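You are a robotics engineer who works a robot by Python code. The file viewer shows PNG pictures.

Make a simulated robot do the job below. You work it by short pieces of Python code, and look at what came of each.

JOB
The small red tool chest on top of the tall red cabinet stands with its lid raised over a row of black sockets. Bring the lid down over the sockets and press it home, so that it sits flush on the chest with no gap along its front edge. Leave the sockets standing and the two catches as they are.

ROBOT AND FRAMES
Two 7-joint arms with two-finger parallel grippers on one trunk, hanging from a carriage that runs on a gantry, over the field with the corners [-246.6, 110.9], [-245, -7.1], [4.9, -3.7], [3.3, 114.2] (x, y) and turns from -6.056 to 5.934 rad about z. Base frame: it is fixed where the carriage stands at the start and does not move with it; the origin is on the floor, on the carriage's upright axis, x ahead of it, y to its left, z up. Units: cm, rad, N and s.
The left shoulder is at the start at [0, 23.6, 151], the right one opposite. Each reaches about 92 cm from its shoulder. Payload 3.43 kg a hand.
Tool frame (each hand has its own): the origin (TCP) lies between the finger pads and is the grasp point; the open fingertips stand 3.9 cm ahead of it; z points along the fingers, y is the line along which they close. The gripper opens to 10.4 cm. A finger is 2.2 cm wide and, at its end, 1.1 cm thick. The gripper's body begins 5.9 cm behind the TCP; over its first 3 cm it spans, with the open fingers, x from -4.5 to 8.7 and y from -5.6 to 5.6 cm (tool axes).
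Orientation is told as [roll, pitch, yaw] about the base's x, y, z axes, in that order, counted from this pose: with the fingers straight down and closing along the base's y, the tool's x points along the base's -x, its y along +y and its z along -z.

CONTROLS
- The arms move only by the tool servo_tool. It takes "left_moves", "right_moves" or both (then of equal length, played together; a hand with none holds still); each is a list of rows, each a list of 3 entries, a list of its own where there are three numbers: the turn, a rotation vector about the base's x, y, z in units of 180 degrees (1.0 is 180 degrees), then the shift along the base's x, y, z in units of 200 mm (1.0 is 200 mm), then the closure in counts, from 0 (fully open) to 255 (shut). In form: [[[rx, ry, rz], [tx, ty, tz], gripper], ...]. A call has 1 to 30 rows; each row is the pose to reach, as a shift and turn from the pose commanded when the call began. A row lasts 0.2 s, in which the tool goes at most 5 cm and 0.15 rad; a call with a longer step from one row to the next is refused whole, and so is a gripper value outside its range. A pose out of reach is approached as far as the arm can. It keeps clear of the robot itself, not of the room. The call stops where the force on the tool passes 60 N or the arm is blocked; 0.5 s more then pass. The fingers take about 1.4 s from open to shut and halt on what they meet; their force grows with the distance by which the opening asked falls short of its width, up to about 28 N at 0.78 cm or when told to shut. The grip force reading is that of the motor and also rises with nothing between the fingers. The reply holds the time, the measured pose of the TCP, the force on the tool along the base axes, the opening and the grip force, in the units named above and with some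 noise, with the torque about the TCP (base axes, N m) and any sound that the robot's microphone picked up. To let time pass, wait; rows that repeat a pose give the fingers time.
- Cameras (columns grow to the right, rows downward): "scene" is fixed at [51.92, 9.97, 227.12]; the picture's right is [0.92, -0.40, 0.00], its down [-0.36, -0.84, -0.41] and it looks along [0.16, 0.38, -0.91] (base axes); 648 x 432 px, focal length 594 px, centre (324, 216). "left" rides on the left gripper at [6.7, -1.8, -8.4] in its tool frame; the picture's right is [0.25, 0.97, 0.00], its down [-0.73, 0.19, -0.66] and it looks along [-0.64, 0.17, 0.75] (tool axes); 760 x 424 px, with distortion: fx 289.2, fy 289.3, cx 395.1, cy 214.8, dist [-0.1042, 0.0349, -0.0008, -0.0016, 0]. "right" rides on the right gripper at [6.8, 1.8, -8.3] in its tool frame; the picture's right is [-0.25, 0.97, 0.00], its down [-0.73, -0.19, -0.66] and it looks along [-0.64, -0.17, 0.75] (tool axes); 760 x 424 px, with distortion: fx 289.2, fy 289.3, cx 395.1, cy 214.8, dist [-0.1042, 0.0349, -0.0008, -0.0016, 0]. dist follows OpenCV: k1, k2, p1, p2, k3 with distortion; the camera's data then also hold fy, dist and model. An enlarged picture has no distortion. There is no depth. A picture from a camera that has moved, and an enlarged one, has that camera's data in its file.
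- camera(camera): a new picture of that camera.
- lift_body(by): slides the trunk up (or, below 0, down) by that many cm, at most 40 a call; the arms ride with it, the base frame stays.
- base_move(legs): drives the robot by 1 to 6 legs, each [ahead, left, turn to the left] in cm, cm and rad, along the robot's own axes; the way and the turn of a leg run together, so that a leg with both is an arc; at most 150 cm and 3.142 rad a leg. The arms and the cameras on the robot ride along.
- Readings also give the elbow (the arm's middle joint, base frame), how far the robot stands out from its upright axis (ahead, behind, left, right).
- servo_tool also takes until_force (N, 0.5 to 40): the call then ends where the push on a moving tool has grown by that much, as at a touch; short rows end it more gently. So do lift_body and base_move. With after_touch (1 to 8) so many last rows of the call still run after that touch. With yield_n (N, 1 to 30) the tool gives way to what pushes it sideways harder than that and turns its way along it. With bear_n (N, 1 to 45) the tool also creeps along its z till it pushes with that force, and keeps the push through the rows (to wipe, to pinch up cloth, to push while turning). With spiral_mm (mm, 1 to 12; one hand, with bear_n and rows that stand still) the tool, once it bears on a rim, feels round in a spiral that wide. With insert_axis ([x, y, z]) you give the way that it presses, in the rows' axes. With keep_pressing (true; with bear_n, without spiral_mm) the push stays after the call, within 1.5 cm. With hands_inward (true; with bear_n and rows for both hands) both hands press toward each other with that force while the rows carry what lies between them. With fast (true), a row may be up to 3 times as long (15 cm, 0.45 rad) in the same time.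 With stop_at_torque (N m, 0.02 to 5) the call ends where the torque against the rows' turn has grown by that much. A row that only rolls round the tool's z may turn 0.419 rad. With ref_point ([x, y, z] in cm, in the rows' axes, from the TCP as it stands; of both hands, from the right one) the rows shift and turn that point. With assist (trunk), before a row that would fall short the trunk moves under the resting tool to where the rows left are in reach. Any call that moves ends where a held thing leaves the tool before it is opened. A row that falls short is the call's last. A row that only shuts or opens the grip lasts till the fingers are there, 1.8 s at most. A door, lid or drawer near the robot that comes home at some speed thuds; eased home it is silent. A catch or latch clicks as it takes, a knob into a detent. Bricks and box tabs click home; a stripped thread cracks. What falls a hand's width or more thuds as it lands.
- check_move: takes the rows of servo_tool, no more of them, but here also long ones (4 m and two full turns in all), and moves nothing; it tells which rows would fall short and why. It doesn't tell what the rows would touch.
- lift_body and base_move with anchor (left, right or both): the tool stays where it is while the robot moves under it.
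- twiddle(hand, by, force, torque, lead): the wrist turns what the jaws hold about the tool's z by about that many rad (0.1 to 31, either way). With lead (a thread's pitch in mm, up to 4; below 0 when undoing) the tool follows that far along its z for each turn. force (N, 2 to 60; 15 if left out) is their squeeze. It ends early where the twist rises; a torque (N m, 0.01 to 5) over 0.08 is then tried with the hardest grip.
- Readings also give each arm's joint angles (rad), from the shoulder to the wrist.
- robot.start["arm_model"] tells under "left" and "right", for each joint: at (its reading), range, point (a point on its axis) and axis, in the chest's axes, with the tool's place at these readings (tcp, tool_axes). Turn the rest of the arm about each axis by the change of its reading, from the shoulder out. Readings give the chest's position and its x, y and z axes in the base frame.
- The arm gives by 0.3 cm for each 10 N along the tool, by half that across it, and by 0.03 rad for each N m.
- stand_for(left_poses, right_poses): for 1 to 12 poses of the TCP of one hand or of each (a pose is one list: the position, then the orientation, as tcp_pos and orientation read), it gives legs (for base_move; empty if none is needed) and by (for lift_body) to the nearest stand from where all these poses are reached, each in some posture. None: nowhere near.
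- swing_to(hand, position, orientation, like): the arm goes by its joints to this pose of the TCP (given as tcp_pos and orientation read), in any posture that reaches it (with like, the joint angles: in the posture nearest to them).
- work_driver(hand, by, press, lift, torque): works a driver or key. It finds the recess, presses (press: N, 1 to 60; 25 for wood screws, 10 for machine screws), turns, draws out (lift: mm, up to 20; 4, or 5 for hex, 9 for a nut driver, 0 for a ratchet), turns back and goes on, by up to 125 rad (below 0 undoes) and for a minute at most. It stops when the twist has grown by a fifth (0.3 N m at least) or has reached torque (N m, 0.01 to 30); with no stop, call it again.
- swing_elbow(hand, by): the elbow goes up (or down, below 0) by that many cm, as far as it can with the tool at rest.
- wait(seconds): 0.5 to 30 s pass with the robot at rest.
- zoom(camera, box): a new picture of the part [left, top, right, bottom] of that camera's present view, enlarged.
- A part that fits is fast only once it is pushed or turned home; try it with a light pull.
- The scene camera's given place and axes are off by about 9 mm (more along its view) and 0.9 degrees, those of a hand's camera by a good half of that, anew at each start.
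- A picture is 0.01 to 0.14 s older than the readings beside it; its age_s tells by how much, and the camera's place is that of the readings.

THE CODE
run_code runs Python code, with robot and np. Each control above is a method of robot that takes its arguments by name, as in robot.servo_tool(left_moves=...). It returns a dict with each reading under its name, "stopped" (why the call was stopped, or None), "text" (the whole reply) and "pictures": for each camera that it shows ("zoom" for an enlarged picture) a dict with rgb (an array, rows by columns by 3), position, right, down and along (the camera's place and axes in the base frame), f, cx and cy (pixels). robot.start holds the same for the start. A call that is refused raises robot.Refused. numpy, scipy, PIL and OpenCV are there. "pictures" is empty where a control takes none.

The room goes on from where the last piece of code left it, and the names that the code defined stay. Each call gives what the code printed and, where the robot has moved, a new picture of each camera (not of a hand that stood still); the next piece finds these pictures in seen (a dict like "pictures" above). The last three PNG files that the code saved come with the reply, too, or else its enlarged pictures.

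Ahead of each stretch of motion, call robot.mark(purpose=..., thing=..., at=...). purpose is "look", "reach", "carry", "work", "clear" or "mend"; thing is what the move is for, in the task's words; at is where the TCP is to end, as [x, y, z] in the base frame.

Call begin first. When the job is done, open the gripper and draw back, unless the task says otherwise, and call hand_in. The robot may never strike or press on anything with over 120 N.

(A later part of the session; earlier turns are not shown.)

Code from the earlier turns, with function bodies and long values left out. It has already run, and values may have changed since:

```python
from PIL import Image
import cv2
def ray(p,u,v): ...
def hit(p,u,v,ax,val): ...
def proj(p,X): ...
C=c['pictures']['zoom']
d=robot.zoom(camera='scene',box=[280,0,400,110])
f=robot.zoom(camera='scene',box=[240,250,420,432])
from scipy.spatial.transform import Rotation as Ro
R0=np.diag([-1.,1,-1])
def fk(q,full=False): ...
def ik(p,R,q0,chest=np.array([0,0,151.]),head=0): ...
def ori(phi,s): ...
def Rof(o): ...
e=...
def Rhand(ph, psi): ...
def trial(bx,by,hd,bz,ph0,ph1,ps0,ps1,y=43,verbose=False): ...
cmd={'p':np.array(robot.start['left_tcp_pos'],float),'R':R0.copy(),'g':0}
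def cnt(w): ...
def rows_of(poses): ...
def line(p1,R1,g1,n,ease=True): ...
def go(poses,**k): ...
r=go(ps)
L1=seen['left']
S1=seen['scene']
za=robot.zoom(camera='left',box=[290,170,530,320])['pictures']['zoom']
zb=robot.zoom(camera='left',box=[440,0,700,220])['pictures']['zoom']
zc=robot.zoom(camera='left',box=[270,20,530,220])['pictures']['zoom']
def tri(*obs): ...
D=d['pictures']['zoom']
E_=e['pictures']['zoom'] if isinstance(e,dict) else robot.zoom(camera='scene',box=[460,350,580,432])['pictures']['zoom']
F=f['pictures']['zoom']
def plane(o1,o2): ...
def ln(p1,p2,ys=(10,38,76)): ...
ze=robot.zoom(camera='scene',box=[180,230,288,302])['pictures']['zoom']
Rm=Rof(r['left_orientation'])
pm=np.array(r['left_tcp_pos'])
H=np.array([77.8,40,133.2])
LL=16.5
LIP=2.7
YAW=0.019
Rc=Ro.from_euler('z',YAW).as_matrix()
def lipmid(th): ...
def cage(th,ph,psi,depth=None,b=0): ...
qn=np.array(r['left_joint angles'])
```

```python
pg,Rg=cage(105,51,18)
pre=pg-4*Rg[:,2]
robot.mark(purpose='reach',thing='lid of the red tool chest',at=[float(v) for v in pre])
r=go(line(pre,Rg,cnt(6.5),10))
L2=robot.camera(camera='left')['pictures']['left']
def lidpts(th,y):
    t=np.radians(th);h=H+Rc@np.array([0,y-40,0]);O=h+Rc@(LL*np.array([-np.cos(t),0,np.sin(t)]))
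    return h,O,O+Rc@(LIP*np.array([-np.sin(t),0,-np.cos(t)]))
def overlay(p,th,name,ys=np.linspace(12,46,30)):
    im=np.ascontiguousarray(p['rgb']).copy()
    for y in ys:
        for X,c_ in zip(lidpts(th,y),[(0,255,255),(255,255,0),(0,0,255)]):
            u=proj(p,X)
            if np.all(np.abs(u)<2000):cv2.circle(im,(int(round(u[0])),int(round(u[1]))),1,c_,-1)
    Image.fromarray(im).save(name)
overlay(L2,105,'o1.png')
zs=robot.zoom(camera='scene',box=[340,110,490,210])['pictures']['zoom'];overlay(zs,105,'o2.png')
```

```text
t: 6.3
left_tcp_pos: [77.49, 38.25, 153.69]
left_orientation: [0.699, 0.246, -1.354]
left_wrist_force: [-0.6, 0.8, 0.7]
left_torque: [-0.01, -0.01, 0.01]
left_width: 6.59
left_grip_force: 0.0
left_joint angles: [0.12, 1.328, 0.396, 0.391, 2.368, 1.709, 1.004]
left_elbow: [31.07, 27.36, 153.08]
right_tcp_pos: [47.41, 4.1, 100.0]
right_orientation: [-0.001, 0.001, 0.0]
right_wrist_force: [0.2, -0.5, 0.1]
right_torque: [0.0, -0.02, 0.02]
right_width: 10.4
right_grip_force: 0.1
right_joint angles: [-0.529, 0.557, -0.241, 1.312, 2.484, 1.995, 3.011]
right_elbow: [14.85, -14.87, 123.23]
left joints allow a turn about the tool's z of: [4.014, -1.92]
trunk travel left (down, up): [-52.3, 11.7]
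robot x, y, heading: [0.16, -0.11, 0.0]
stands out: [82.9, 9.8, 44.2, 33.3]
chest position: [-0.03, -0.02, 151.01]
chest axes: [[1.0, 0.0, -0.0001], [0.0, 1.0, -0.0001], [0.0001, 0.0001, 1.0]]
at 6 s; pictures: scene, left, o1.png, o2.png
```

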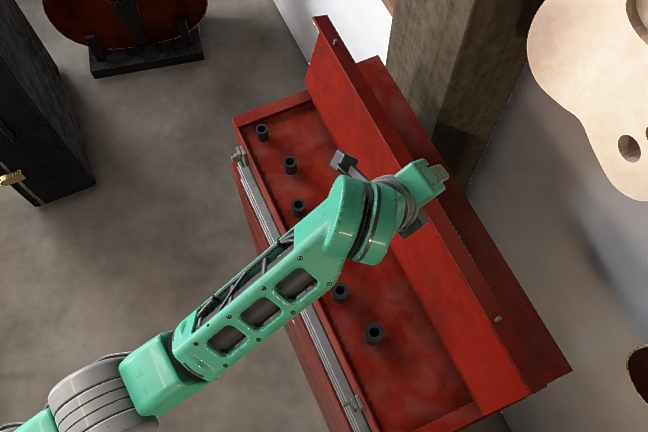

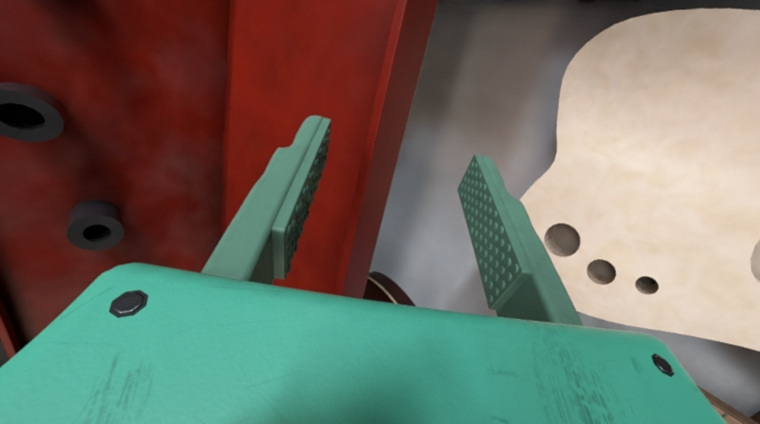

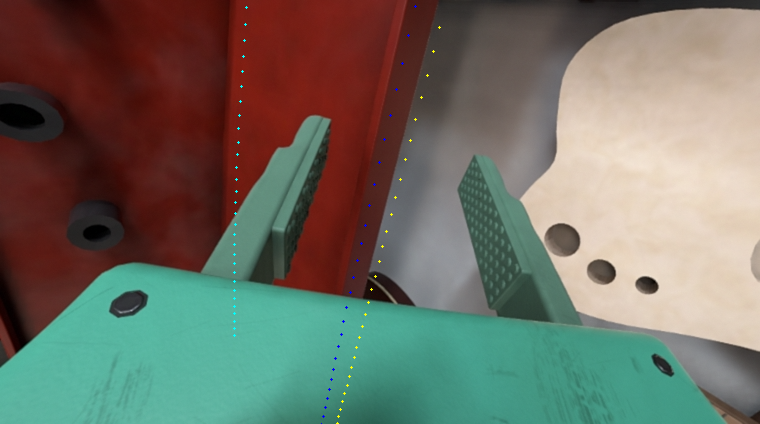

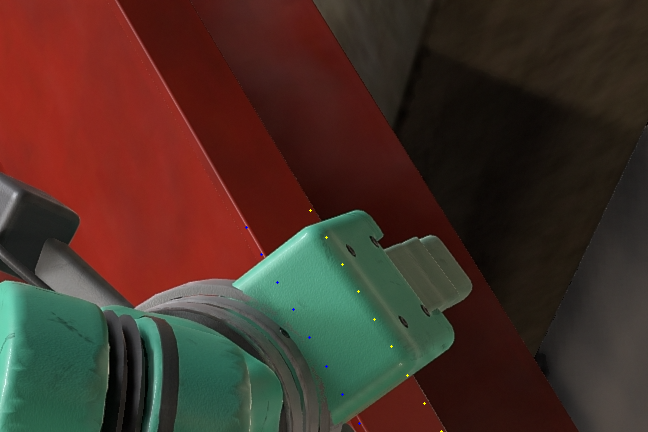

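```python
zg=robot.zoom(camera='left',box=[190,0,490,300])['pictures']['zoom']
im=zg['rgb'].astype(int)
print(proj(zg,[79.5,38,149.7]))
for v in (10,280):
    print(v,[(u,int(L2['rgb'][v,u,0])) for u in (range(398,442,2) if v==10 else range(338,376,2))])
for v in (10,190):
    print(v,[(u,int(L2['rgb'][v,u,0])) for u in range(216,244,2)])
```

```text
[428.95 257.46]
10 [(398, 123), (400, 122), (402, 123), (404, 109), (406, 80), (408, 72), (410, 73), (412, 73), (414, 72), (416, 71), (418, 71), (420, 70), (422, 70), (424, 71), (426, 71), (428, 73), (430, 74), (432, 73), (434, 71), (436, 61), (438, 52), (440, 52)]
280 [(338, 93), (340, 100), (342, 101), (344, 91), (346, 76), (348, 75), (350, 75), (352, 75), (354, 76), (356, 75), (358, 75), (360, 77), (362, 76), (364, 78), (366, 76), (368, 20), (370, 43), (372, 89), (374, 77)]
10 [(216, 77), (218, 73), (220, 72), (222, 72), (224, 69), (226, 67), (228, 65), (230, 85), (232, 92), (234, 101), (236, 113), (238, 117), (240, 118), (242, 120)]
190 [(216, 56), (218, 54), (220, 53), (222, 61), (224, 75), (226, 89), (228, 101), (230, 103), (232, 107), (234, 108), (236, 110), (238, 109), (240, 113), (242, 111)]
at 6 s; pictures: 042_zoom.png
```

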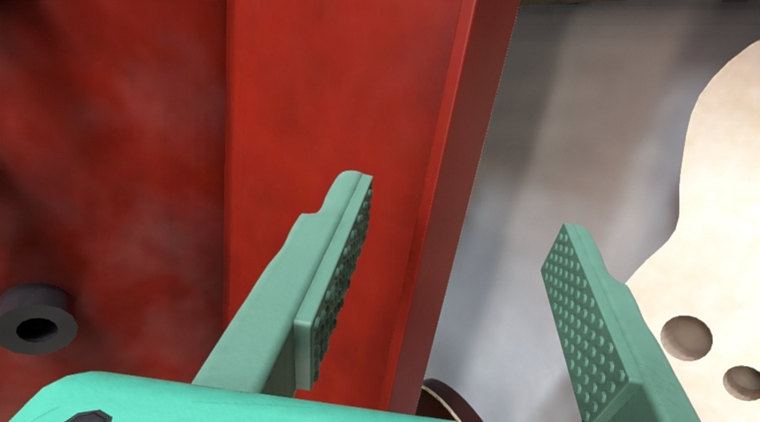

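```python
ys=(20,30,40)
print('lip top',ln(plane((L2,405,10),(L2,344.5,280)),plane((zb,543,0),(zb,320,420)),ys))
print('plate low',ln(plane((L2,233,10),(L2,226,190)),plane((za,374,304),(zc,571,0)),ys))
print('outer',hit(L2,436,10,2,149.15),hit(L2,367,280,2,149.15))
print(tri((L1,396,140),(L2,20,116)),tri((L1,393,198),(L2,96,232)))
```

```text
lip top [array([ 79.08,  20.  , 149.91]), array([ 78.98,  30.  , 149.89]), array([ 78.88,  40.  , 149.88])]
plate low [array([ 77.26,  20.  , 133.64]), array([ 77.02,  30.  , 133.69]), array([ 76.78,  40.  , 133.75])]
outer [ 81.4   46.66 149.15] [ 81.59  30.68 149.15]
(array([ 65.81,  35.63, 132.55]), [0.12, 0.12]) (array([ 67.94,  27.33, 132.66]), [0.09, 0.09])
at 6 s; pictures: none, as the robot has not moved
```

```python
H=np.array([77.2,40,133.4])
pg,Rg=cage(105,51,18)
robot.mark(purpose='reach',thing='lid of the red tool chest',at=[float(v) for v in pg])
r=go(line(pg,Rg,cnt(3.5),6),until_force=6)
```

```text
t: 8.3
left_tcp_pos: [79.15, 39.54, 150.82]
left_orientation: [0.705, 0.241, -1.352]
left_wrist_force: [-0.3, -0.3, 0.4]
left_torque: [0.02, -0.02, 0.0]
left_width: 3.43
left_grip_force: 0.0
left_joint angles: [0.136, 1.398, 0.269, 0.361, 2.428, 1.587, 1.066]
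left_elbow: [31.47, 27.76, 153.4]
right_tcp_pos: [47.43, 4.1, 100.01]
right_orientation: [-0.001, 0.001, 0.0]
right_wrist_force: [0.3, 0.0, -0.5]
right_torque: [0.0, 0.01, -0.01]
right_width: 10.4
right_grip_force: 0.0
right_joint angles: [-0.529, 0.557, -0.241, 1.312, 2.484, 1.995, 3.011]
right_elbow: [14.85, -14.87, 123.23]
left joints allow a turn about the tool's z of: [4.014, -1.92]
trunk travel left (down, up): [-52.3, 11.7]
robot x, y, heading: [0.16, -0.11, 0.0]
stands out: [83.2, 9.8, 45.5, 33.3]
chest position: [-0.02, -0.02, 151.02]
chest axes: [[1.0, 0.0, 0.0], [0.0, 1.0, 0.0], [0.0, 0.0, 1.0]]
at 8 s; pictures: scene, left
```

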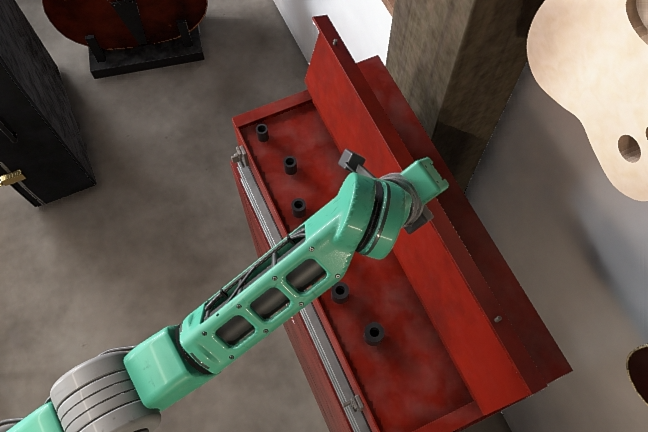

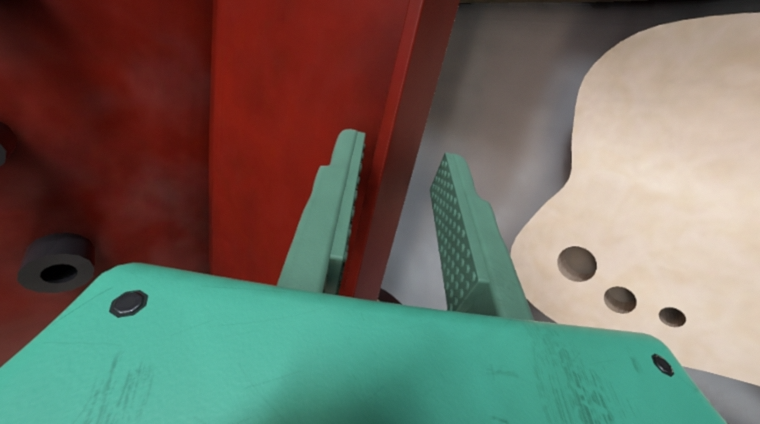

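```python
def cage2(th,ph,psi,aO=2.4,b=1.7):
    R=Rc@Rhand(ph,psi);O=lidpts(th,40)[1]
    return O-R[:,2]*aO/np.cos(np.radians(psi))-b*R[:,1],R
def sched(th):
    return np.interp(th,[5,40,75,105],[8,29,44,51]),np.interp(th,[5,40,105],[30,27,18]),np.interp(th,[5,40,80,105],[2.7,2.3,2.3,2.6])
g=cmd['g']
ths=[105,102,98,93,87,81,75,69,63,57,51,45,39,34,30,28]
ps=[cage2(t,*sched(t))+(g,) for t in ths]
full=ps+[cage2(t,*sched(t))+(g,) for t in (22,16,10,6)]
chk=robot.check_move(left_moves=rows_of(full));print(chk['text'])
if 'every row is in reach' in chk['text']:
    robot.mark(purpose='work',thing='lid of the red tool chest',at=[float(v) for v in ps[-1][0]])
    r=go(ps)
```

```text
every row is in reach
t: 12.2
left_tcp_pos: [59.1, 38.48, 140.77]
left_orientation: [1.238, 0.174, -1.084]
left_wrist_force: [-15.6, 0.9, 0.6]
left_torque: [0.0, -0.08, 0.13]
left_width: 3.28
left_grip_force: 0.1
left_joint angles: [0.101, -0.108, 0.824, 1.59, 2.297, 1.346, 1.368]
left_elbow: [11.64, 24.83, 125.13]
right_tcp_pos: [47.34, 4.21, 99.82]
right_orientation: [-0.001, 0.003, 0.0]
right_wrist_force: [0.0, 0.3, 1.1]
right_torque: [-0.03, -0.01, -0.02]
right_width: 10.4
right_grip_force: 0.0
right_joint angles: [-0.529, 0.559, -0.241, 1.311, 2.484, 1.993, 3.011]
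right_elbow: [14.85, -14.87, 123.23]
left joints allow a turn about the tool's z of: [4.538, -1.571]
trunk travel left (down, up): [-52.3, 11.7]
robot x, y, heading: [0.16, -0.11, 0.0]
stands out: [62.8, 9.9, 41.9, 33.3]
chest position: [-0.19, -0.16, 151.09]
chest axes: [[1.0, 0.0002, -0.0015], [-0.0002, 1.0, 0.0002], [0.0015, -0.0002, 1.0]]
at 12 s; pictures: scene, left
```

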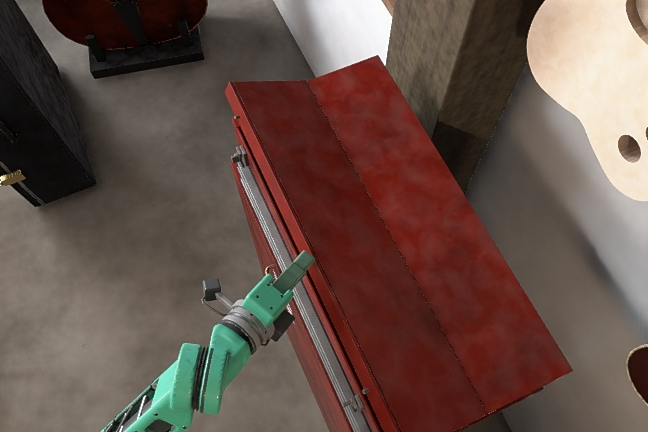

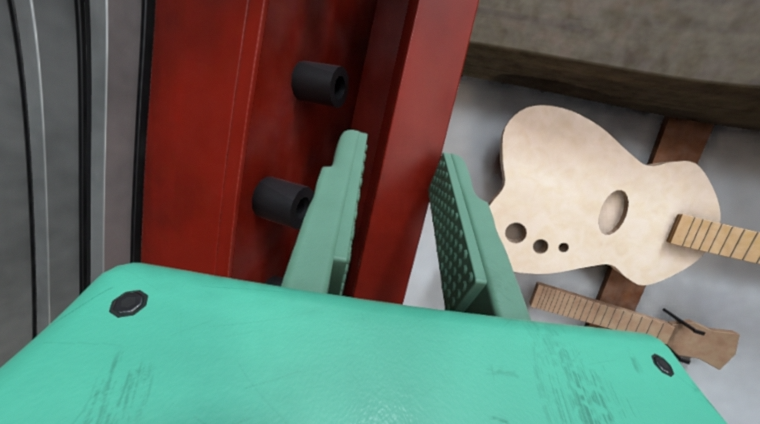

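```python
print(cmd['p'],Ro.from_matrix(cmd['R']@R0.T).as_euler('xyz'))
L3=seen['left'];overlay(L3,28,'o1.png')
zh=robot.zoom(camera='left',box=[320,110,500,250])['pictures']['zoom'];overlay(zh,28,'o2.png',np.linspace(36,44,17))
zi=robot.zoom(camera='scene',box=[250,225,358,297])['pictures']['zoom'];overlay(zi,28,'o3.png',np.linspace(36,44,17))
```

```text
[ 59.76  38.37 140.47] [ 1.23  0.18 -1.09]
at 12 s; pictures: o1.png, o2.png, o3.png
```

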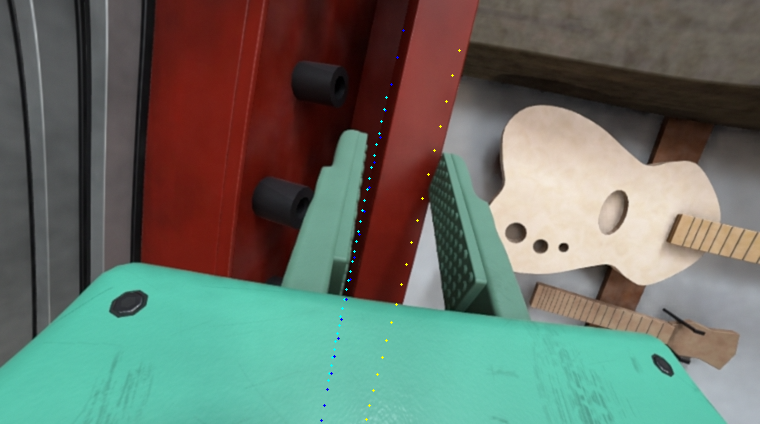

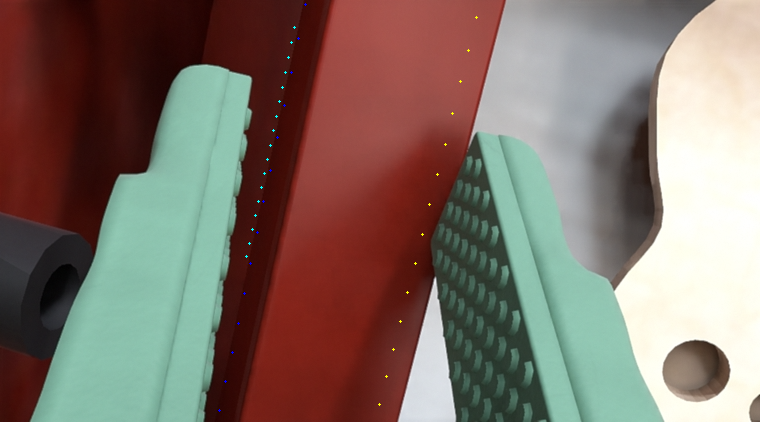

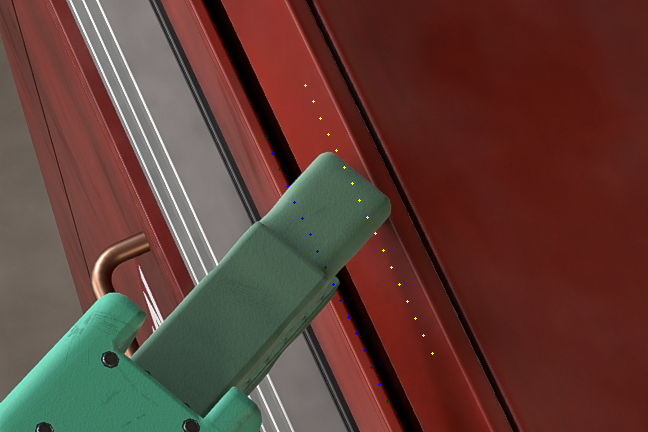

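```python
zj=robot.zoom(camera='left',box=[130,0,500,300])['pictures']['zoom']
zk=robot.zoom(camera='scene',box=[210,65,330,145])['pictures']['zoom']
zl=robot.zoom(camera='scene',box=[340,340,500,432])['pictures']['zoom']
Rm=Rof(r['left_orientation']);pm=np.array(r['left_tcp_pos'])
for t in ([-1.1,1.64,3.9],[-1.1,-1.64,3.9],[1.1,1.64,3.9],[1.1,-1.64,3.9]): print(pm+Rm@t,proj(zh,pm+Rm@t))
for v in (10,270):
    row=L3['rgb'][v,:,0].astype(int);gr=np.abs(np.diff(row))
    print(v,[(u,int(row[u+1]-row[u])) for u in range(135,490) if gr[u]>=6 and gr[u]==gr[u-2:u+3].max()])
```

```text
[ 63.36  39.46 140.85] [414.52 215.7 ]
[ 62.16  39.43 137.8 ] [227.8  174.39]
[ 62.35  41.37 141.23] [458.34 102.96]
[ 61.15  41.34 138.18] [253.13  52.39]
10 [(141, -29), (144, 18), (154, 24), (246, -13), (261, 17), (263, -17), (266, -9), (334, -6), (374, 7), (416, 36), (475, -21)]
270 [(228, -9), (230, -9), (231, -9), (285, 29), (331, -28), (344, 19), (347, -30), (358, 18), (411, 55), (439, -65), (444, 16), (453, 15), (455, -15), (463, 20), (466, -21), (472, 36), (483, -22)]
at 12 s; pictures: 050_zoom.png, 051_zoom.png, 052_zoom.png
```

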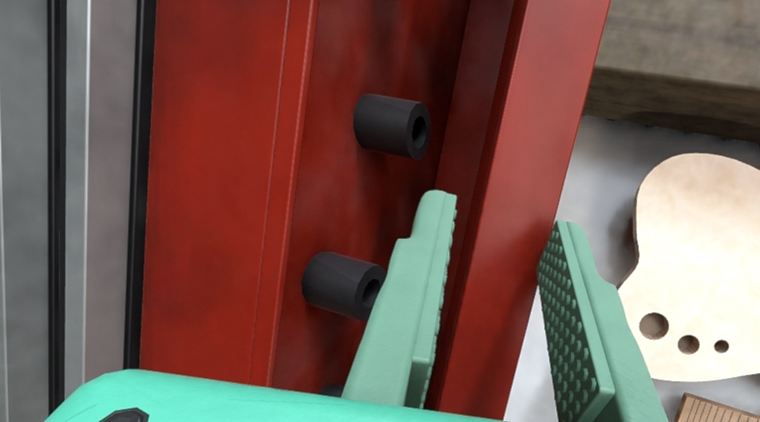

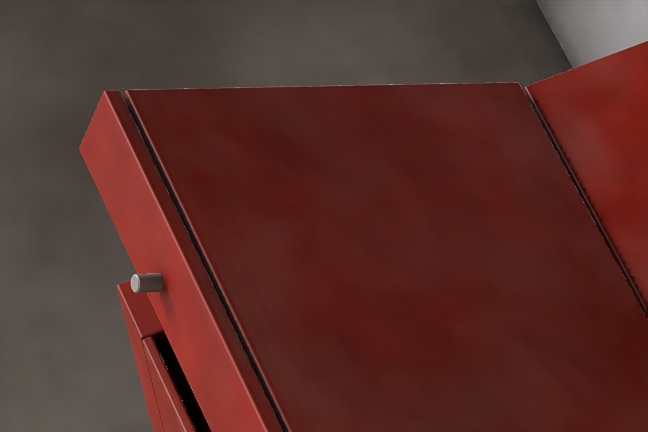

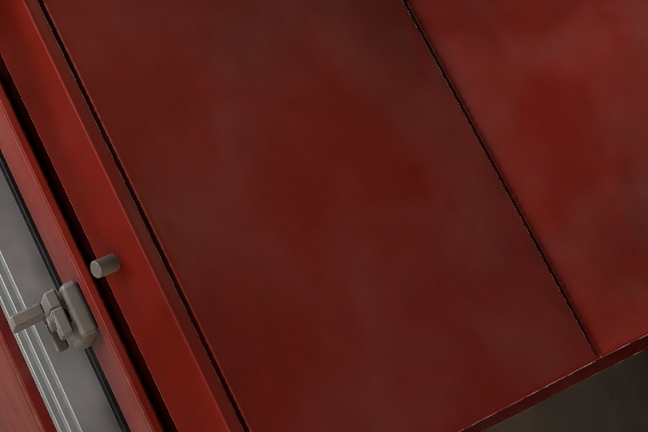

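```python
ys=(20,40,76)
print('O',ln(plane((zj,610,0),(zj,503,420)),plane((zk,105,91),(zl,230,431)),ys))
print('Lf',ln(plane((zj,527,0),(zj,438,410)),plane((zk,79,148),(zl,177,431)),ys))
print('rim scene+L3',ln(plane((zj,312,0),(zj,269,385)),plane((C,162,133),(F,437,431)),ys))
print('rim inner L1+L3',ln(plane((zj,320,0),(zj,275,385)),plane((za,176,322),(zc,351,0)),(20,30,40)))
print('hinge',hit(zk,523,86,2,133.4),hit(zl,598,357,2,133.4))
print('sock',tri((L1,396,140),(zj,420,131)),tri((L1,393,198),(zj,372,292)))
```

```text
O [array([ 63.54,  20.  , 141.49]), array([ 63.14,  40.  , 141.46]), array([ 62.41,  76.  , 141.41])]
Lf [array([ 62.22,  20.  , 139.01]), array([ 61.83,  40.  , 139.01]), array([ 61.12,  76.  , 139.02])]
rim scene+L3 [array([ 62.33,  20.  , 131.05]), array([ 61.94,  40.  , 130.95]), array([ 61.25,  76.  , 130.78])]
rim inner L1+L3 [array([ 60.77,  20.  , 132.7 ]), array([ 60.58,  30.  , 132.67]), array([ 60.38,  40.  , 132.64])]
hinge [ 77.22  76.9  133.4 ] [ 78.53   9.38 133.4 ]
sock (array([ 53.1 ,  39.71, 142.37]), [1.98, 1.98]) (array([ 53.84,  36.63, 142.34]), [3.16, 3.16])
at 12 s; pictures: none, as the robot has not moved
```

```python
for t,o in (([1.1,2.7,3.9],(330,149)),([-1.1,2.7,3.9],(395,208))):
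    X=pm+Rm@t;print(X,proj(zi,X),hit(zi,*o,2,X[2]))
def bytip(tip,ph,psi,w):
    R=Rc@Rhand(ph,psi);return np.array(tip)-R@np.array([-1.1,-w/2,3.9]),R,cnt(w)
tip0=cmd['p']+cmd['R']@np.array([-1.1,-1.64,3.9]);print(tip0)
ps=[bytip([62.75,39.4,137.6],16,28,3.5),bytip([62.7,39.4,137.7],10,29,3.5),bytip([62.7,39.4,137.7],4,30,3.5)]
tst=ps+[bytip([62.5,39.4,134],4,30,6),bytip([62.3,39.4,132],4,30,6),bytip([60,39.4,132],4,30,6)]
print(robot.check_move(left_moves=rows_of(tst))['text'])
q=np.array(r['left_joint angles'])
for p,R,_ in tst: q,er=ik(p,R,q);print(p,q,round(er,2),fk(q,1)[2][3]+[0,0,151])
```

```text
[ 62.73  41.38 142.22] [344.89 144.72] [ 62.34  41.43 142.22]
[ 63.75  39.46 141.84] [410.96 199.79] [ 63.28  39.42 141.84]
[ 62.82  39.29 137.48]
every row is in reach
[ 59.44  38.48 140.37] [ 0.11 -0.14  0.78  1.63  2.33  1.2   1.48] 0.0 [ 10.37  24.71 124.24]
[ 59.14  38.4  140.11] [ 0.1  -0.17  0.72  1.67  2.3   1.06  1.64] 0.0 [  8.94  24.48 123.3 ]
[ 58.92  38.33 139.72] [ 0.09 -0.19  0.67  1.7   2.24  0.93  1.82] 0.0 [  7.74  24.29 122.48]
[ 58.81  38.33 137.27] [ 0.09 -0.21  0.63  1.71  2.22  0.87  1.88] 0.0 [  6.63  24.19 121.94]
[ 58.61  38.33 135.27] [ 0.09 -0.23  0.6   1.71  2.2   0.83  1.94] 0.0 [  5.7   24.11 121.54]
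[ 56.31  38.33 135.27] [ 0.1  -0.3   0.61  1.78  2.21  0.84  1.93] 0.0 [  3.54  23.93 121.25]
at 12 s; pictures: scene
```

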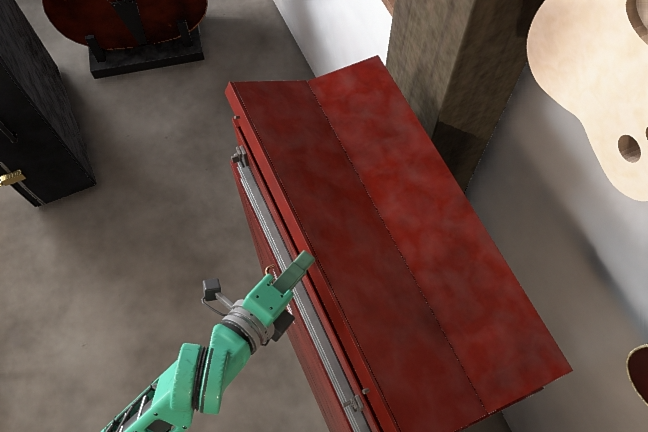

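```python
ps=[bytip([62.75,39.4,137.65],16,28,3.5),bytip([62.7,39.4,137.85],10,29,3.5),bytip([62.7,39.4,138.0],5,30,3.5),bytip([62.7,39.4,138.0],3,30,3.5)]
robot.mark(purpose='mend',thing='lid of the red tool chest',at=[float(v) for v in ps[-1][0]])
r=go(ps)
```

```text
t: 13.5
left_tcp_pos: [58.83, 38.38, 139.73]
left_orientation: [1.519, 0.032, -1.026]
left_wrist_force: [-1.1, -0.2, -6.6]
left_torque: [-0.07, 0.26, -0.01]
left_width: 3.54
left_grip_force: 3.3
left_joint angles: [0.089, -0.185, 0.66, 1.707, 2.229, 0.92, 1.831]
left_elbow: [7.53, 24.44, 122.58]
right_tcp_pos: [47.31, 4.05, 100.04]
right_orientation: [-0.001, 0.003, 0.0]
right_wrist_force: [0.5, -0.5, -0.4]
right_torque: [0.02, -0.02, 0.01]
right_width: 10.4
right_grip_force: 0.1
right_joint angles: [-0.529, 0.559, -0.241, 1.312, 2.484, 1.993, 3.011]
right_elbow: [14.85, -14.87, 123.23]
left joints allow a turn about the tool's z of: [5.236, -1.222]
trunk travel left (down, up): [-52.3, 11.7]
robot x, y, heading: [0.16, -0.11, 0.0]
stands out: [61.8, 10.5, 41.4, 33.3]
chest position: [-0.01, 0.07, 151.1]
chest axes: [[1.0, 0.0, -0.0005], [0.0, 1.0, -0.0003], [0.0005, 0.0003, 1.0]]
at 14 s; pictures: scene, left
```

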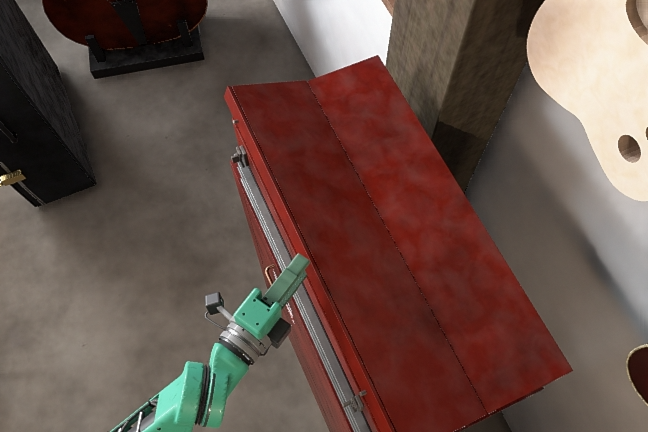

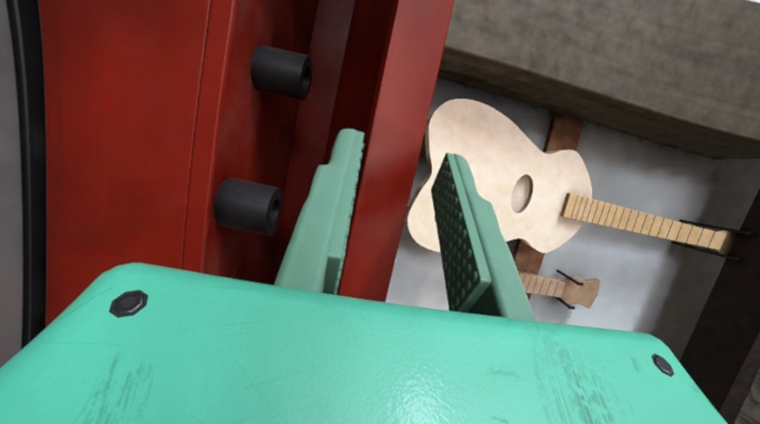

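```python
H=np.array([78.2,40,133.3]);LL=16.8;LIP=2.75
def lfx(z): return H[0]-np.sqrt(LL**2+LIP**2-(z-H[2])**2)
zs_=[137.6,136.9,136.1,135.3,134.5,133.8,133.2,132.7,132.5]
ps=[bytip([lfx(z-0.1)+0.88,39.4,z],3,30,3.5) for z in zs_]
robot.mark(purpose='work',thing='lid of the red tool chest',at=[float(v) for v in ps[-1][0]])
r=go(ps)
zm=robot.zoom(camera='left',box=[260,60,500,260])['pictures']['zoom']
zn=robot.zoom(camera='scene',box=[210,85,330,175])['pictures']['zoom']
zo=robot.zoom(camera='scene',box=[250,240,358,312])['pictures']['zoom']
```

```text
t: 15.7
left_tcp_pos: [58.27, 38.23, 134.32]
left_orientation: [1.519, 0.034, -1.023]
left_wrist_force: [-1.6, 1.8, -7.8]
left_torque: [0.01, 0.22, 0.06]
left_width: 3.57
left_grip_force: 3.8
left_joint angles: [0.089, -0.234, 0.572, 1.714, 2.164, 0.806, 1.991]
left_elbow: [5.47, 23.94, 121.01]
right_tcp_pos: [47.3, 4.08, 100.03]
right_orientation: [-0.001, 0.003, 0.0]
right_wrist_force: [0.3, -0.1, 0.0]
right_torque: [0.04, 0.02, 0.0]
right_width: 10.4
right_grip_force: 0.1
right_joint angles: [-0.529, 0.559, -0.241, 1.311, 2.484, 1.993, 3.011]
right_elbow: [14.85, -14.87, 123.23]
left joints allow a turn about the tool's z of: [5.411, -1.047]
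trunk travel left (down, up): [-52.3, 11.7]
robot x, y, heading: [0.16, -0.11, 0.0]
stands out: [61.4, 10.9, 41.3, 33.3]
chest position: [-0.01, 0.08, 151.1]
chest axes: [[1.0, 0.0, -0.0006], [0.0, 1.0, -0.0001], [0.0006, 0.0001, 1.0]]
at 16 s; pictures: scene, left, 058_zoom.png, 059_zoom.png, 060_zoom.png
```

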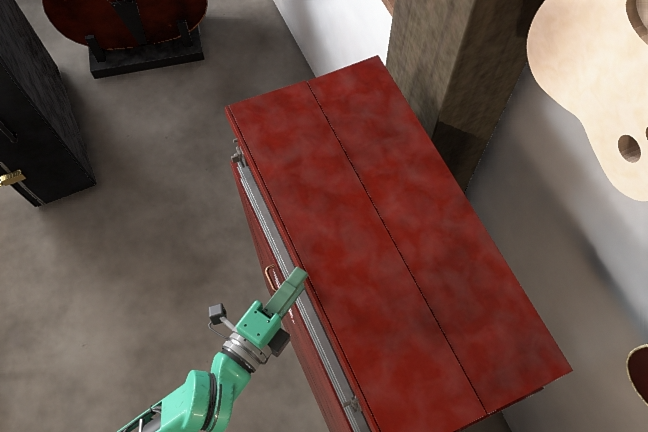

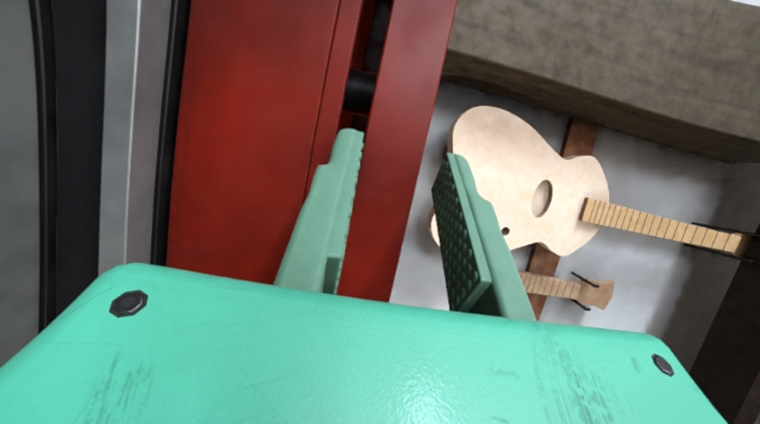

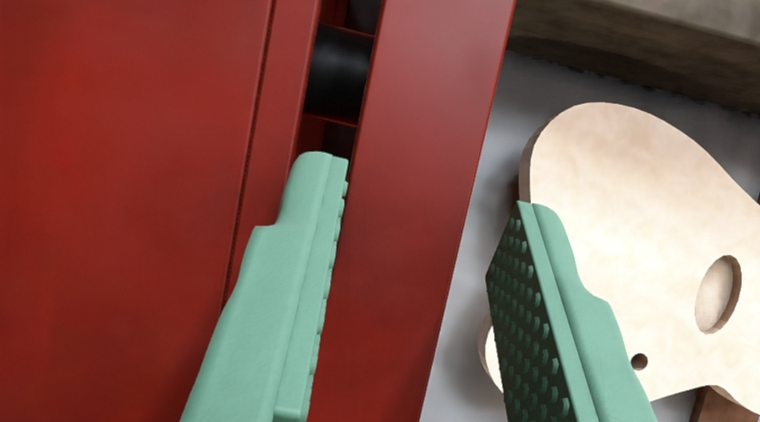

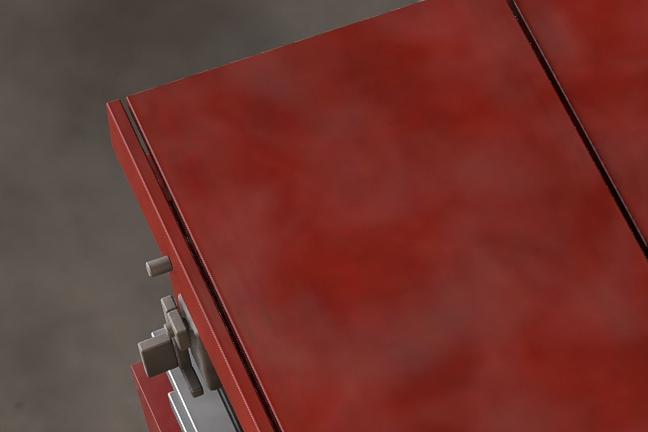

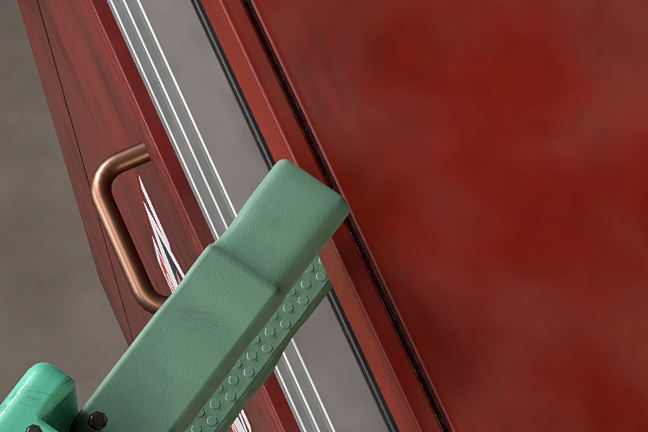

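```python
L5=seen['left'];Rm=Rof(r['left_orientation']);pm=np.array(r['left_tcp_pos'])
print(L5['position'],L3['position'])
print('lower tip',pm+Rm@np.array([-1.1,-1.78,3.9]),pm+Rm@np.array([1.1,-1.78,3.9]),'upper',pm+Rm@np.array([-1.1,1.78,3.9]))
ys=(38,42,46)
print('rim L3+L5',ln(plane((zj,312,0),(zj,269,385)),plane((zm,321,0),(zm,295,155)),ys))
print('seam L3+L5',ln(plane((zj,290,0),(zj,251,383)),plane((zm,274,0),(zm,225,300)),ys))
print('rim scene+L5',ln(plane((zm,321,0),(zm,295,155)),plane((C,162,133),(F,437,431)),ys))
print('O scene+L5',ln(plane((zm,517,0),(zm,420,420)),plane((zn,107,103),(zo,427,431)),ys))
print('Lf scene+L5',ln(plane((zm,384,0),(zm,354,155)),plane((zn,109,146),(zo,398,431)),ys))
print('drawer top',hit(L5,188,10,0,62.1),hit(L5,166,260,0,62.1),'pull',hit(L5,168,10,0,61),hit(L5,140,10,0,60.3))
```

```text
[ 47.46  39.65 133.1 ] [ 48.59  40.12 142.92]
lower tip [ 62.05  39.33 132.3 ] [ 60.91  41.21 132.38] upper [ 62.27  39.32 135.86]
rim L3+L5 [array([ 61.82,  38.  , 131.11]), array([ 61.78,  42.  , 131.05]), array([ 61.74,  46.  , 131.  ])]
seam L3+L5 [array([ 61.97,  38.  , 130.01]), array([ 61.89,  42.  , 130.  ]), array([ 61.81,  46.  , 129.99])]
rim scene+L5 [array([ 61.97,  38.  , 131.09]), array([ 61.89,  42.  , 131.04]), array([ 61.82,  46.  , 130.99])]
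O scene+L5 [array([ 61.38,  38.  , 135.29]), array([ 61.29,  42.  , 135.28]), array([ 61.19,  46.  , 135.26])]
Lf scene+L5 [array([ 60.98,  38.  , 132.46]), array([ 60.89,  42.  , 132.45]), array([ 60.81,  46.  , 132.43])]
drawer top [ 62.1   44.91 123.11] [ 62.1   32.59 123.33] pull [ 61.    44.32 123.04] [ 60.3   43.81 122.51]
at 16 s; pictures: none, as the robot has not moved
```

```python
path=[(61.75,132.5),(61.5,132.5),(61.42,132.4)]+[(61.42,z) for z in np.arange(132.15,130.3,-0.22)]
ps=[bytip([x,39.3,z],3,30,3.5) for x,z in path]
robot.mark(purpose='work',thing='lid of the red tool chest',at=[float(v) for v in ps[-1][0]])
r=go(ps,until_force=11)
Rm=Rof(r['left_orientation']);pm=np.array(r['left_tcp_pos']);print('lower tip',pm+Rm@np.array([-1.1,-1.78,3.9]))
zm=robot.zoom(camera='left',box=[260,60,500,260])['pictures']['zoom']
zn=robot.zoom(camera='scene',box=[210,85,330,175])['pictures']['zoom']
zo=robot.zoom(camera='scene',box=[250,240,358,312])['pictures']['zoom']
```

```text
t: 18.6
left_tcp_pos: [57.81, 38.31, 132.49]
left_orientation: [1.528, 0.029, -1.024]
left_wrist_force: [-0.1, -0.1, 0.5]
left_torque: [0.0, -0.05, 0.0]
left_width: 3.5
left_grip_force: 1.0
left_joint angles: [0.091, -0.262, 0.538, 1.73, 2.133, 0.757, 2.065]
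left_elbow: [3.45, 23.97, 120.83]
right_tcp_pos: [47.46, 4.1, 99.96]
right_orientation: [-0.001, 0.001, 0.0]
right_wrist_force: [-0.8, 0.6, -0.1]
right_torque: [-0.04, -0.01, 0.0]
right_width: 10.4
right_grip_force: 0.0
right_joint angles: [-0.529, 0.559, -0.243, 1.311, 2.484, 1.993, 3.011]
right_elbow: [14.85, -14.87, 123.23]
left joints allow a turn about the tool's z of: [5.585, -0.873]
trunk travel left (down, up): [-52.3, 11.7]
robot x, y, heading: [0.16, -0.11, 0.0]
stands out: [60.7, 11.0, 41.4, 33.3]
chest position: [0.03, 0.09, 151.1]
chest axes: [[1.0, 0.0, 0.0], [0.0, 1.0, 0.0], [0.0, 0.0, 1.0]]
heard: thud
lower tip [ 61.62  39.41 130.51]
at 19 s; pictures: scene, left, 063_zoom.png, 064_zoom.png, 065_zoom.png
```

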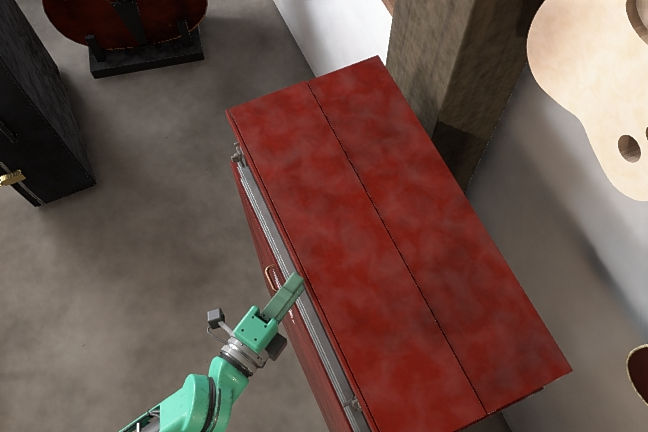

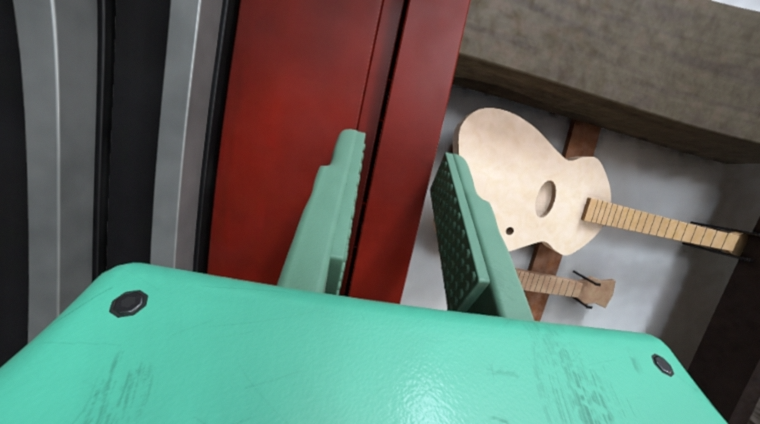

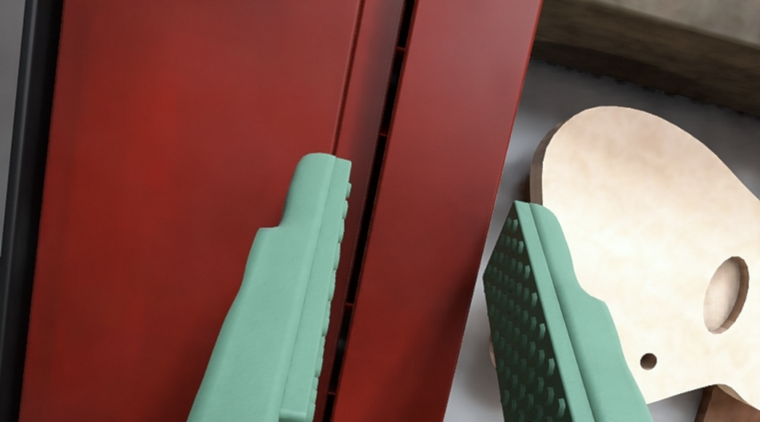

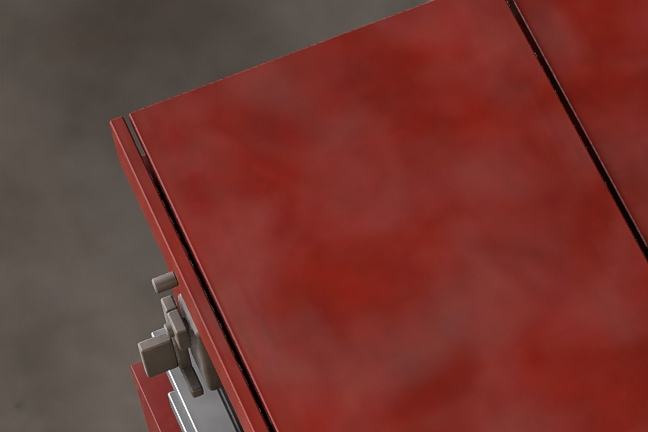

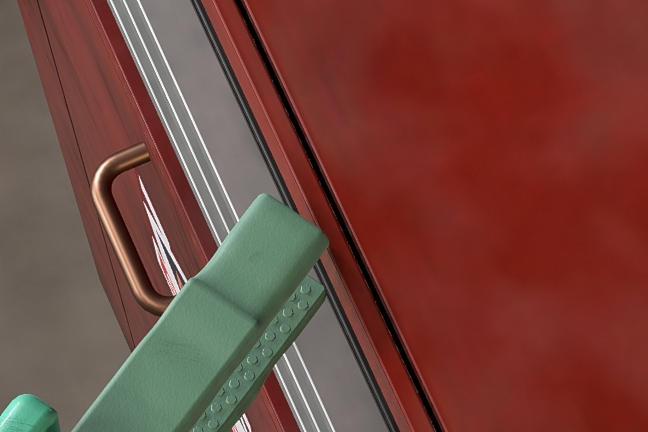

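```python
L6=seen['left']
print('O',ln(plane((zm,543,0),(zm,443,420)),plane((zn,110,123),(zo,425,431)),ys))
print('Lf',ln(plane((zm,416,0),(zm,331,420)),plane((zn,118,164),(zo,403,431)),ys))
print('rim',hit(zm,406,0,0,61.9),hit(zm,323,420,0,62.0),'seam',hit(zm,364,0,0,61.9))
way=[(60.9,39.4,130.55,4,30,3.5),(60.1,39.6,131.1,9,29.5,3.3),(59.7,40.0,132.3,16,29,2.8),(59.6,40.5,133.7,23,28,2.2),(59.9,41.0,135.1,30,27,1.6),(60.7,41.5,136.2,37,26,1.0),(62.0,42,136.6,43,25,0.4),(63.3,42.3,136.5,48,24,0),(64.1,42.5,136.1,50,24,0),(64.3,42.5,135.7,50,24,0)]
ps=[bytip([x,y,z],ph,psi,w) for x,y,z,ph,psi,w in way]
tst=ps+[bytip([64.3,42.5,132.5],50,24,0)]
print(robot.check_move(left_moves=rows_of(tst))['text'])
for p,R,g in ps:
    w=10.4*(1-g/255);print(p,'low outer',p+R@[-1.1,-w/2-1.1,3.9],'up inner',p+R@[-1.1,w/2,3.9])
```

```text
O [array([ 61.43,  38.  , 134.25]), array([ 61.32,  42.  , 134.23]), array([ 61.21,  46.  , 134.21])]
Lf [array([ 61.21,  38.  , 131.41]), array([ 61.11,  42.  , 131.39]), array([ 61.01,  46.  , 131.37])]
rim [ 61.9   45.06 131.16] [ 62.    34.52 131.22] seam [ 61.9   44.82 130.2 ]
every row is in reach
[ 57.12  38.33 132.57] low outer [ 60.82  39.4  129.45] up inner [ 61.14  39.4  134.05]
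[ 56.49  38.57 133.35] low outer [ 59.93  39.6  130.01] up inner [ 60.62  39.61 134.36]
[ 56.31  39.01 134.73] low outer [ 59.39  39.99 131.24] up inner [ 60.47  40.01 135.  ]
[ 56.4   39.58 136.26] low outer [ 59.17  40.49 132.69] up inner [ 60.46  40.52 135.73]
[ 56.87  40.15 137.78] low outer [ 59.35  40.99 134.15] up inner [ 60.7   41.02 136.48]
[ 57.83  40.72 139.  ] low outer [ 60.03  41.49 135.31] up inner [ 61.31  41.51 137.01]
[ 59.22  41.3  139.47] low outer [ 61.25  41.99 135.79] up inner [ 62.28  42.01 136.9 ]
[ 60.63  41.67 139.48] low outer [ 62.48  42.28 135.76] up inner [ 63.3  42.3 136.5]
[ 61.53  41.87 139.17] low outer [ 63.26  42.48 135.39] up inner [ 64.1  42.5 136.1]
[ 61.73  41.87 138.77] low outer [ 63.46  42.48 134.99] up inner [ 64.3  42.5 135.7]
at 19 s; pictures: scene
```

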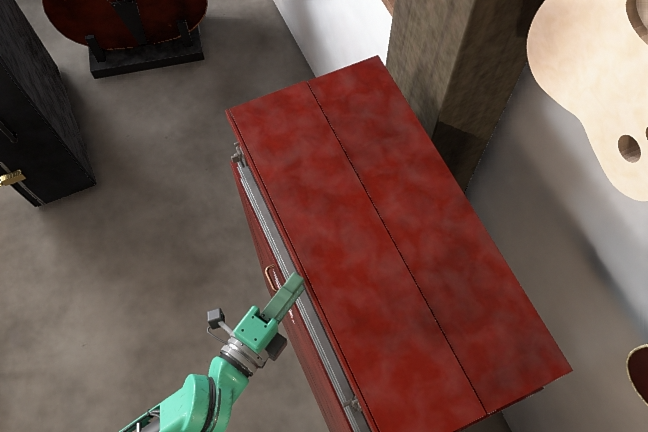

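```python
cmd['p'],cmd['R'],_=bytip([path[-1][0],39.3,path[-1][1]],3,30,3.5)
robot.mark(purpose='reach',thing='lid of the red tool chest',at=[float(v) for v in ps[-1][0]])
r=go(ps)
if not r['stopped'] and np.linalg.norm(r['left_wrist_force'])<4:
    ps2=[bytip([64.3,42.5,z],50,24,0) for z in np.arange(135.4,132.3,-0.25)]
    robot.mark(purpose='work',thing='lid of the red tool chest',at=[float(v) for v in bytip([64.3,42.5,133.7],50,24,0)[0]])
    r=go(ps2,until_force=30)
zm=robot.zoom(camera='left',box=[260,20,540,260])['pictures']['zoom']
zn=robot.zoom(camera='scene',box=[210,85,330,175])['pictures']['zoom']
```

```text
t: 21.1
left_tcp_pos: [61.75, 41.88, 138.94]
left_orientation: [0.744, 0.316, -1.271]
left_wrist_force: [-0.8, 0.0, 0.4]
left_torque: [-0.02, 0.01, -0.03]
left_width: 0.0
left_grip_force: 27.0
left_joint angles: [0.188, 0.201, 0.932, 1.161, 2.234, 1.88, 0.845]
left_elbow: [19.14, 27.06, 131.82]
right_tcp_pos: [47.46, 4.09, 99.96]
right_orientation: [-0.001, 0.001, 0.0]
right_wrist_force: [-0.3, 0.5, -0.4]
right_torque: [0.0, 0.0, -0.01]
right_width: 10.4
right_grip_force: 0.1
right_joint angles: [-0.529, 0.559, -0.241, 1.311, 2.484, 1.993, 3.011]
right_elbow: [14.85, -14.87, 123.23]
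left joints allow a turn about the tool's z of: [4.014, -2.269]
trunk travel left (down, up): [-52.3, 11.7]
robot x, y, heading: [0.16, -0.11, 0.0]
stands out: [64.0, 9.8, 46.5, 33.3]
chest position: [0.03, 0.09, 151.1]
chest axes: [[1.0, 0.0, 0.0001], [0.0, 1.0, 0.0], [-0.0001, 0.0, 1.0]]
t: 23.9
left_tcp_pos: [61.66, 41.89, 136.48]
left_orientation: [0.753, 0.314, -1.267]
left_wrist_force: [-3.7, -3.1, 10.9]
left_torque: [-0.07, 0.04, -0.05]
left_width: 0.0
left_grip_force: 26.8
left_joint angles: [0.188, 0.154, 0.901, 1.201, 2.265, 1.815, 0.89]
left_elbow: [17.94, 26.94, 130.55]
right_tcp_pos: [47.49, 4.11, 99.97]
right_orientation: [-0.001, 0.001, 0.0]
right_wrist_force: [-0.5, 0.7, -0.6]
right_torque: [0.01, -0.01, 0.06]
right_width: 10.4
right_grip_force: 0.0
right_joint angles: [-0.529, 0.559, -0.243, 1.311, 2.484, 1.993, 3.011]
right_elbow: [14.85, -14.87, 123.23]
left joints allow a turn about the tool's z of: [4.014, -2.094]
trunk travel left (down, up): [-52.3, 11.7]
robot x, y, heading: [0.15, -0.11, 0.0]
stands out: [64.0, 9.8, 46.5, 33.3]
chest position: [0.03, 0.03, 151.05]
chest axes: [[1.0, 0.0, 0.0004], [0.0, 1.0, 0.0002], [-0.0004, -0.0002, 1.0]]
at 24 s; pictures: scene, left, 071_zoom.png, 072_zoom.png
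```

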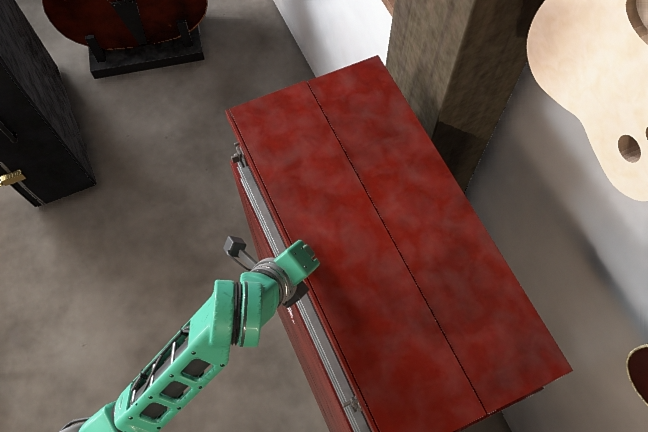

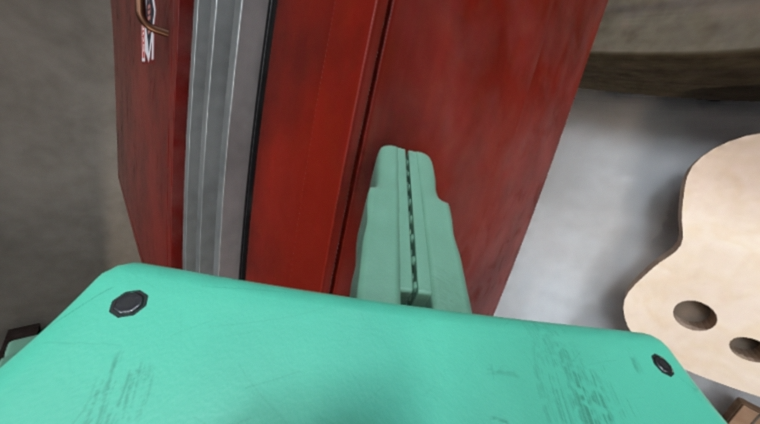

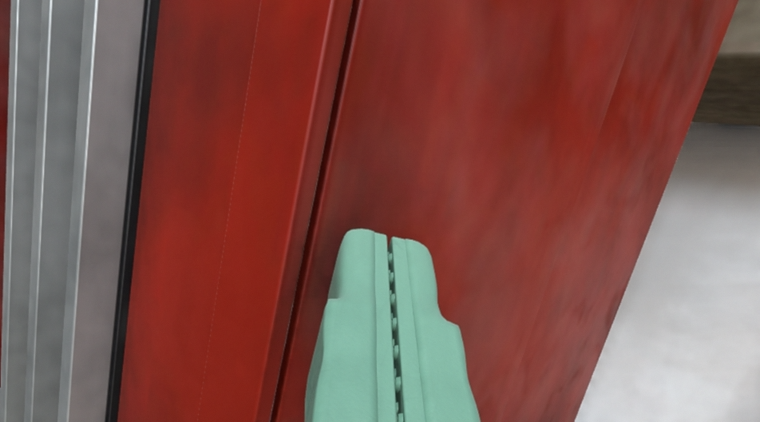

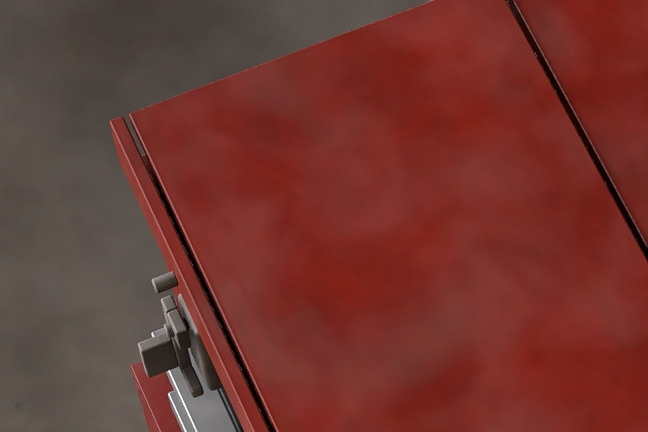

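```python
print(r['stopped'])
zp=robot.zoom(camera='scene',box=[215,40,395,160])['pictures']['zoom']
zq=robot.zoom(camera='scene',box=[330,370,422,432])['pictures']['zoom']
zr=robot.zoom(camera='scene',box=[270,50,390,130])['pictures']['zoom']
```

```text
None
at 24 s; pictures: 074_zoom.png, 075_zoom.png, 076_zoom.png
```

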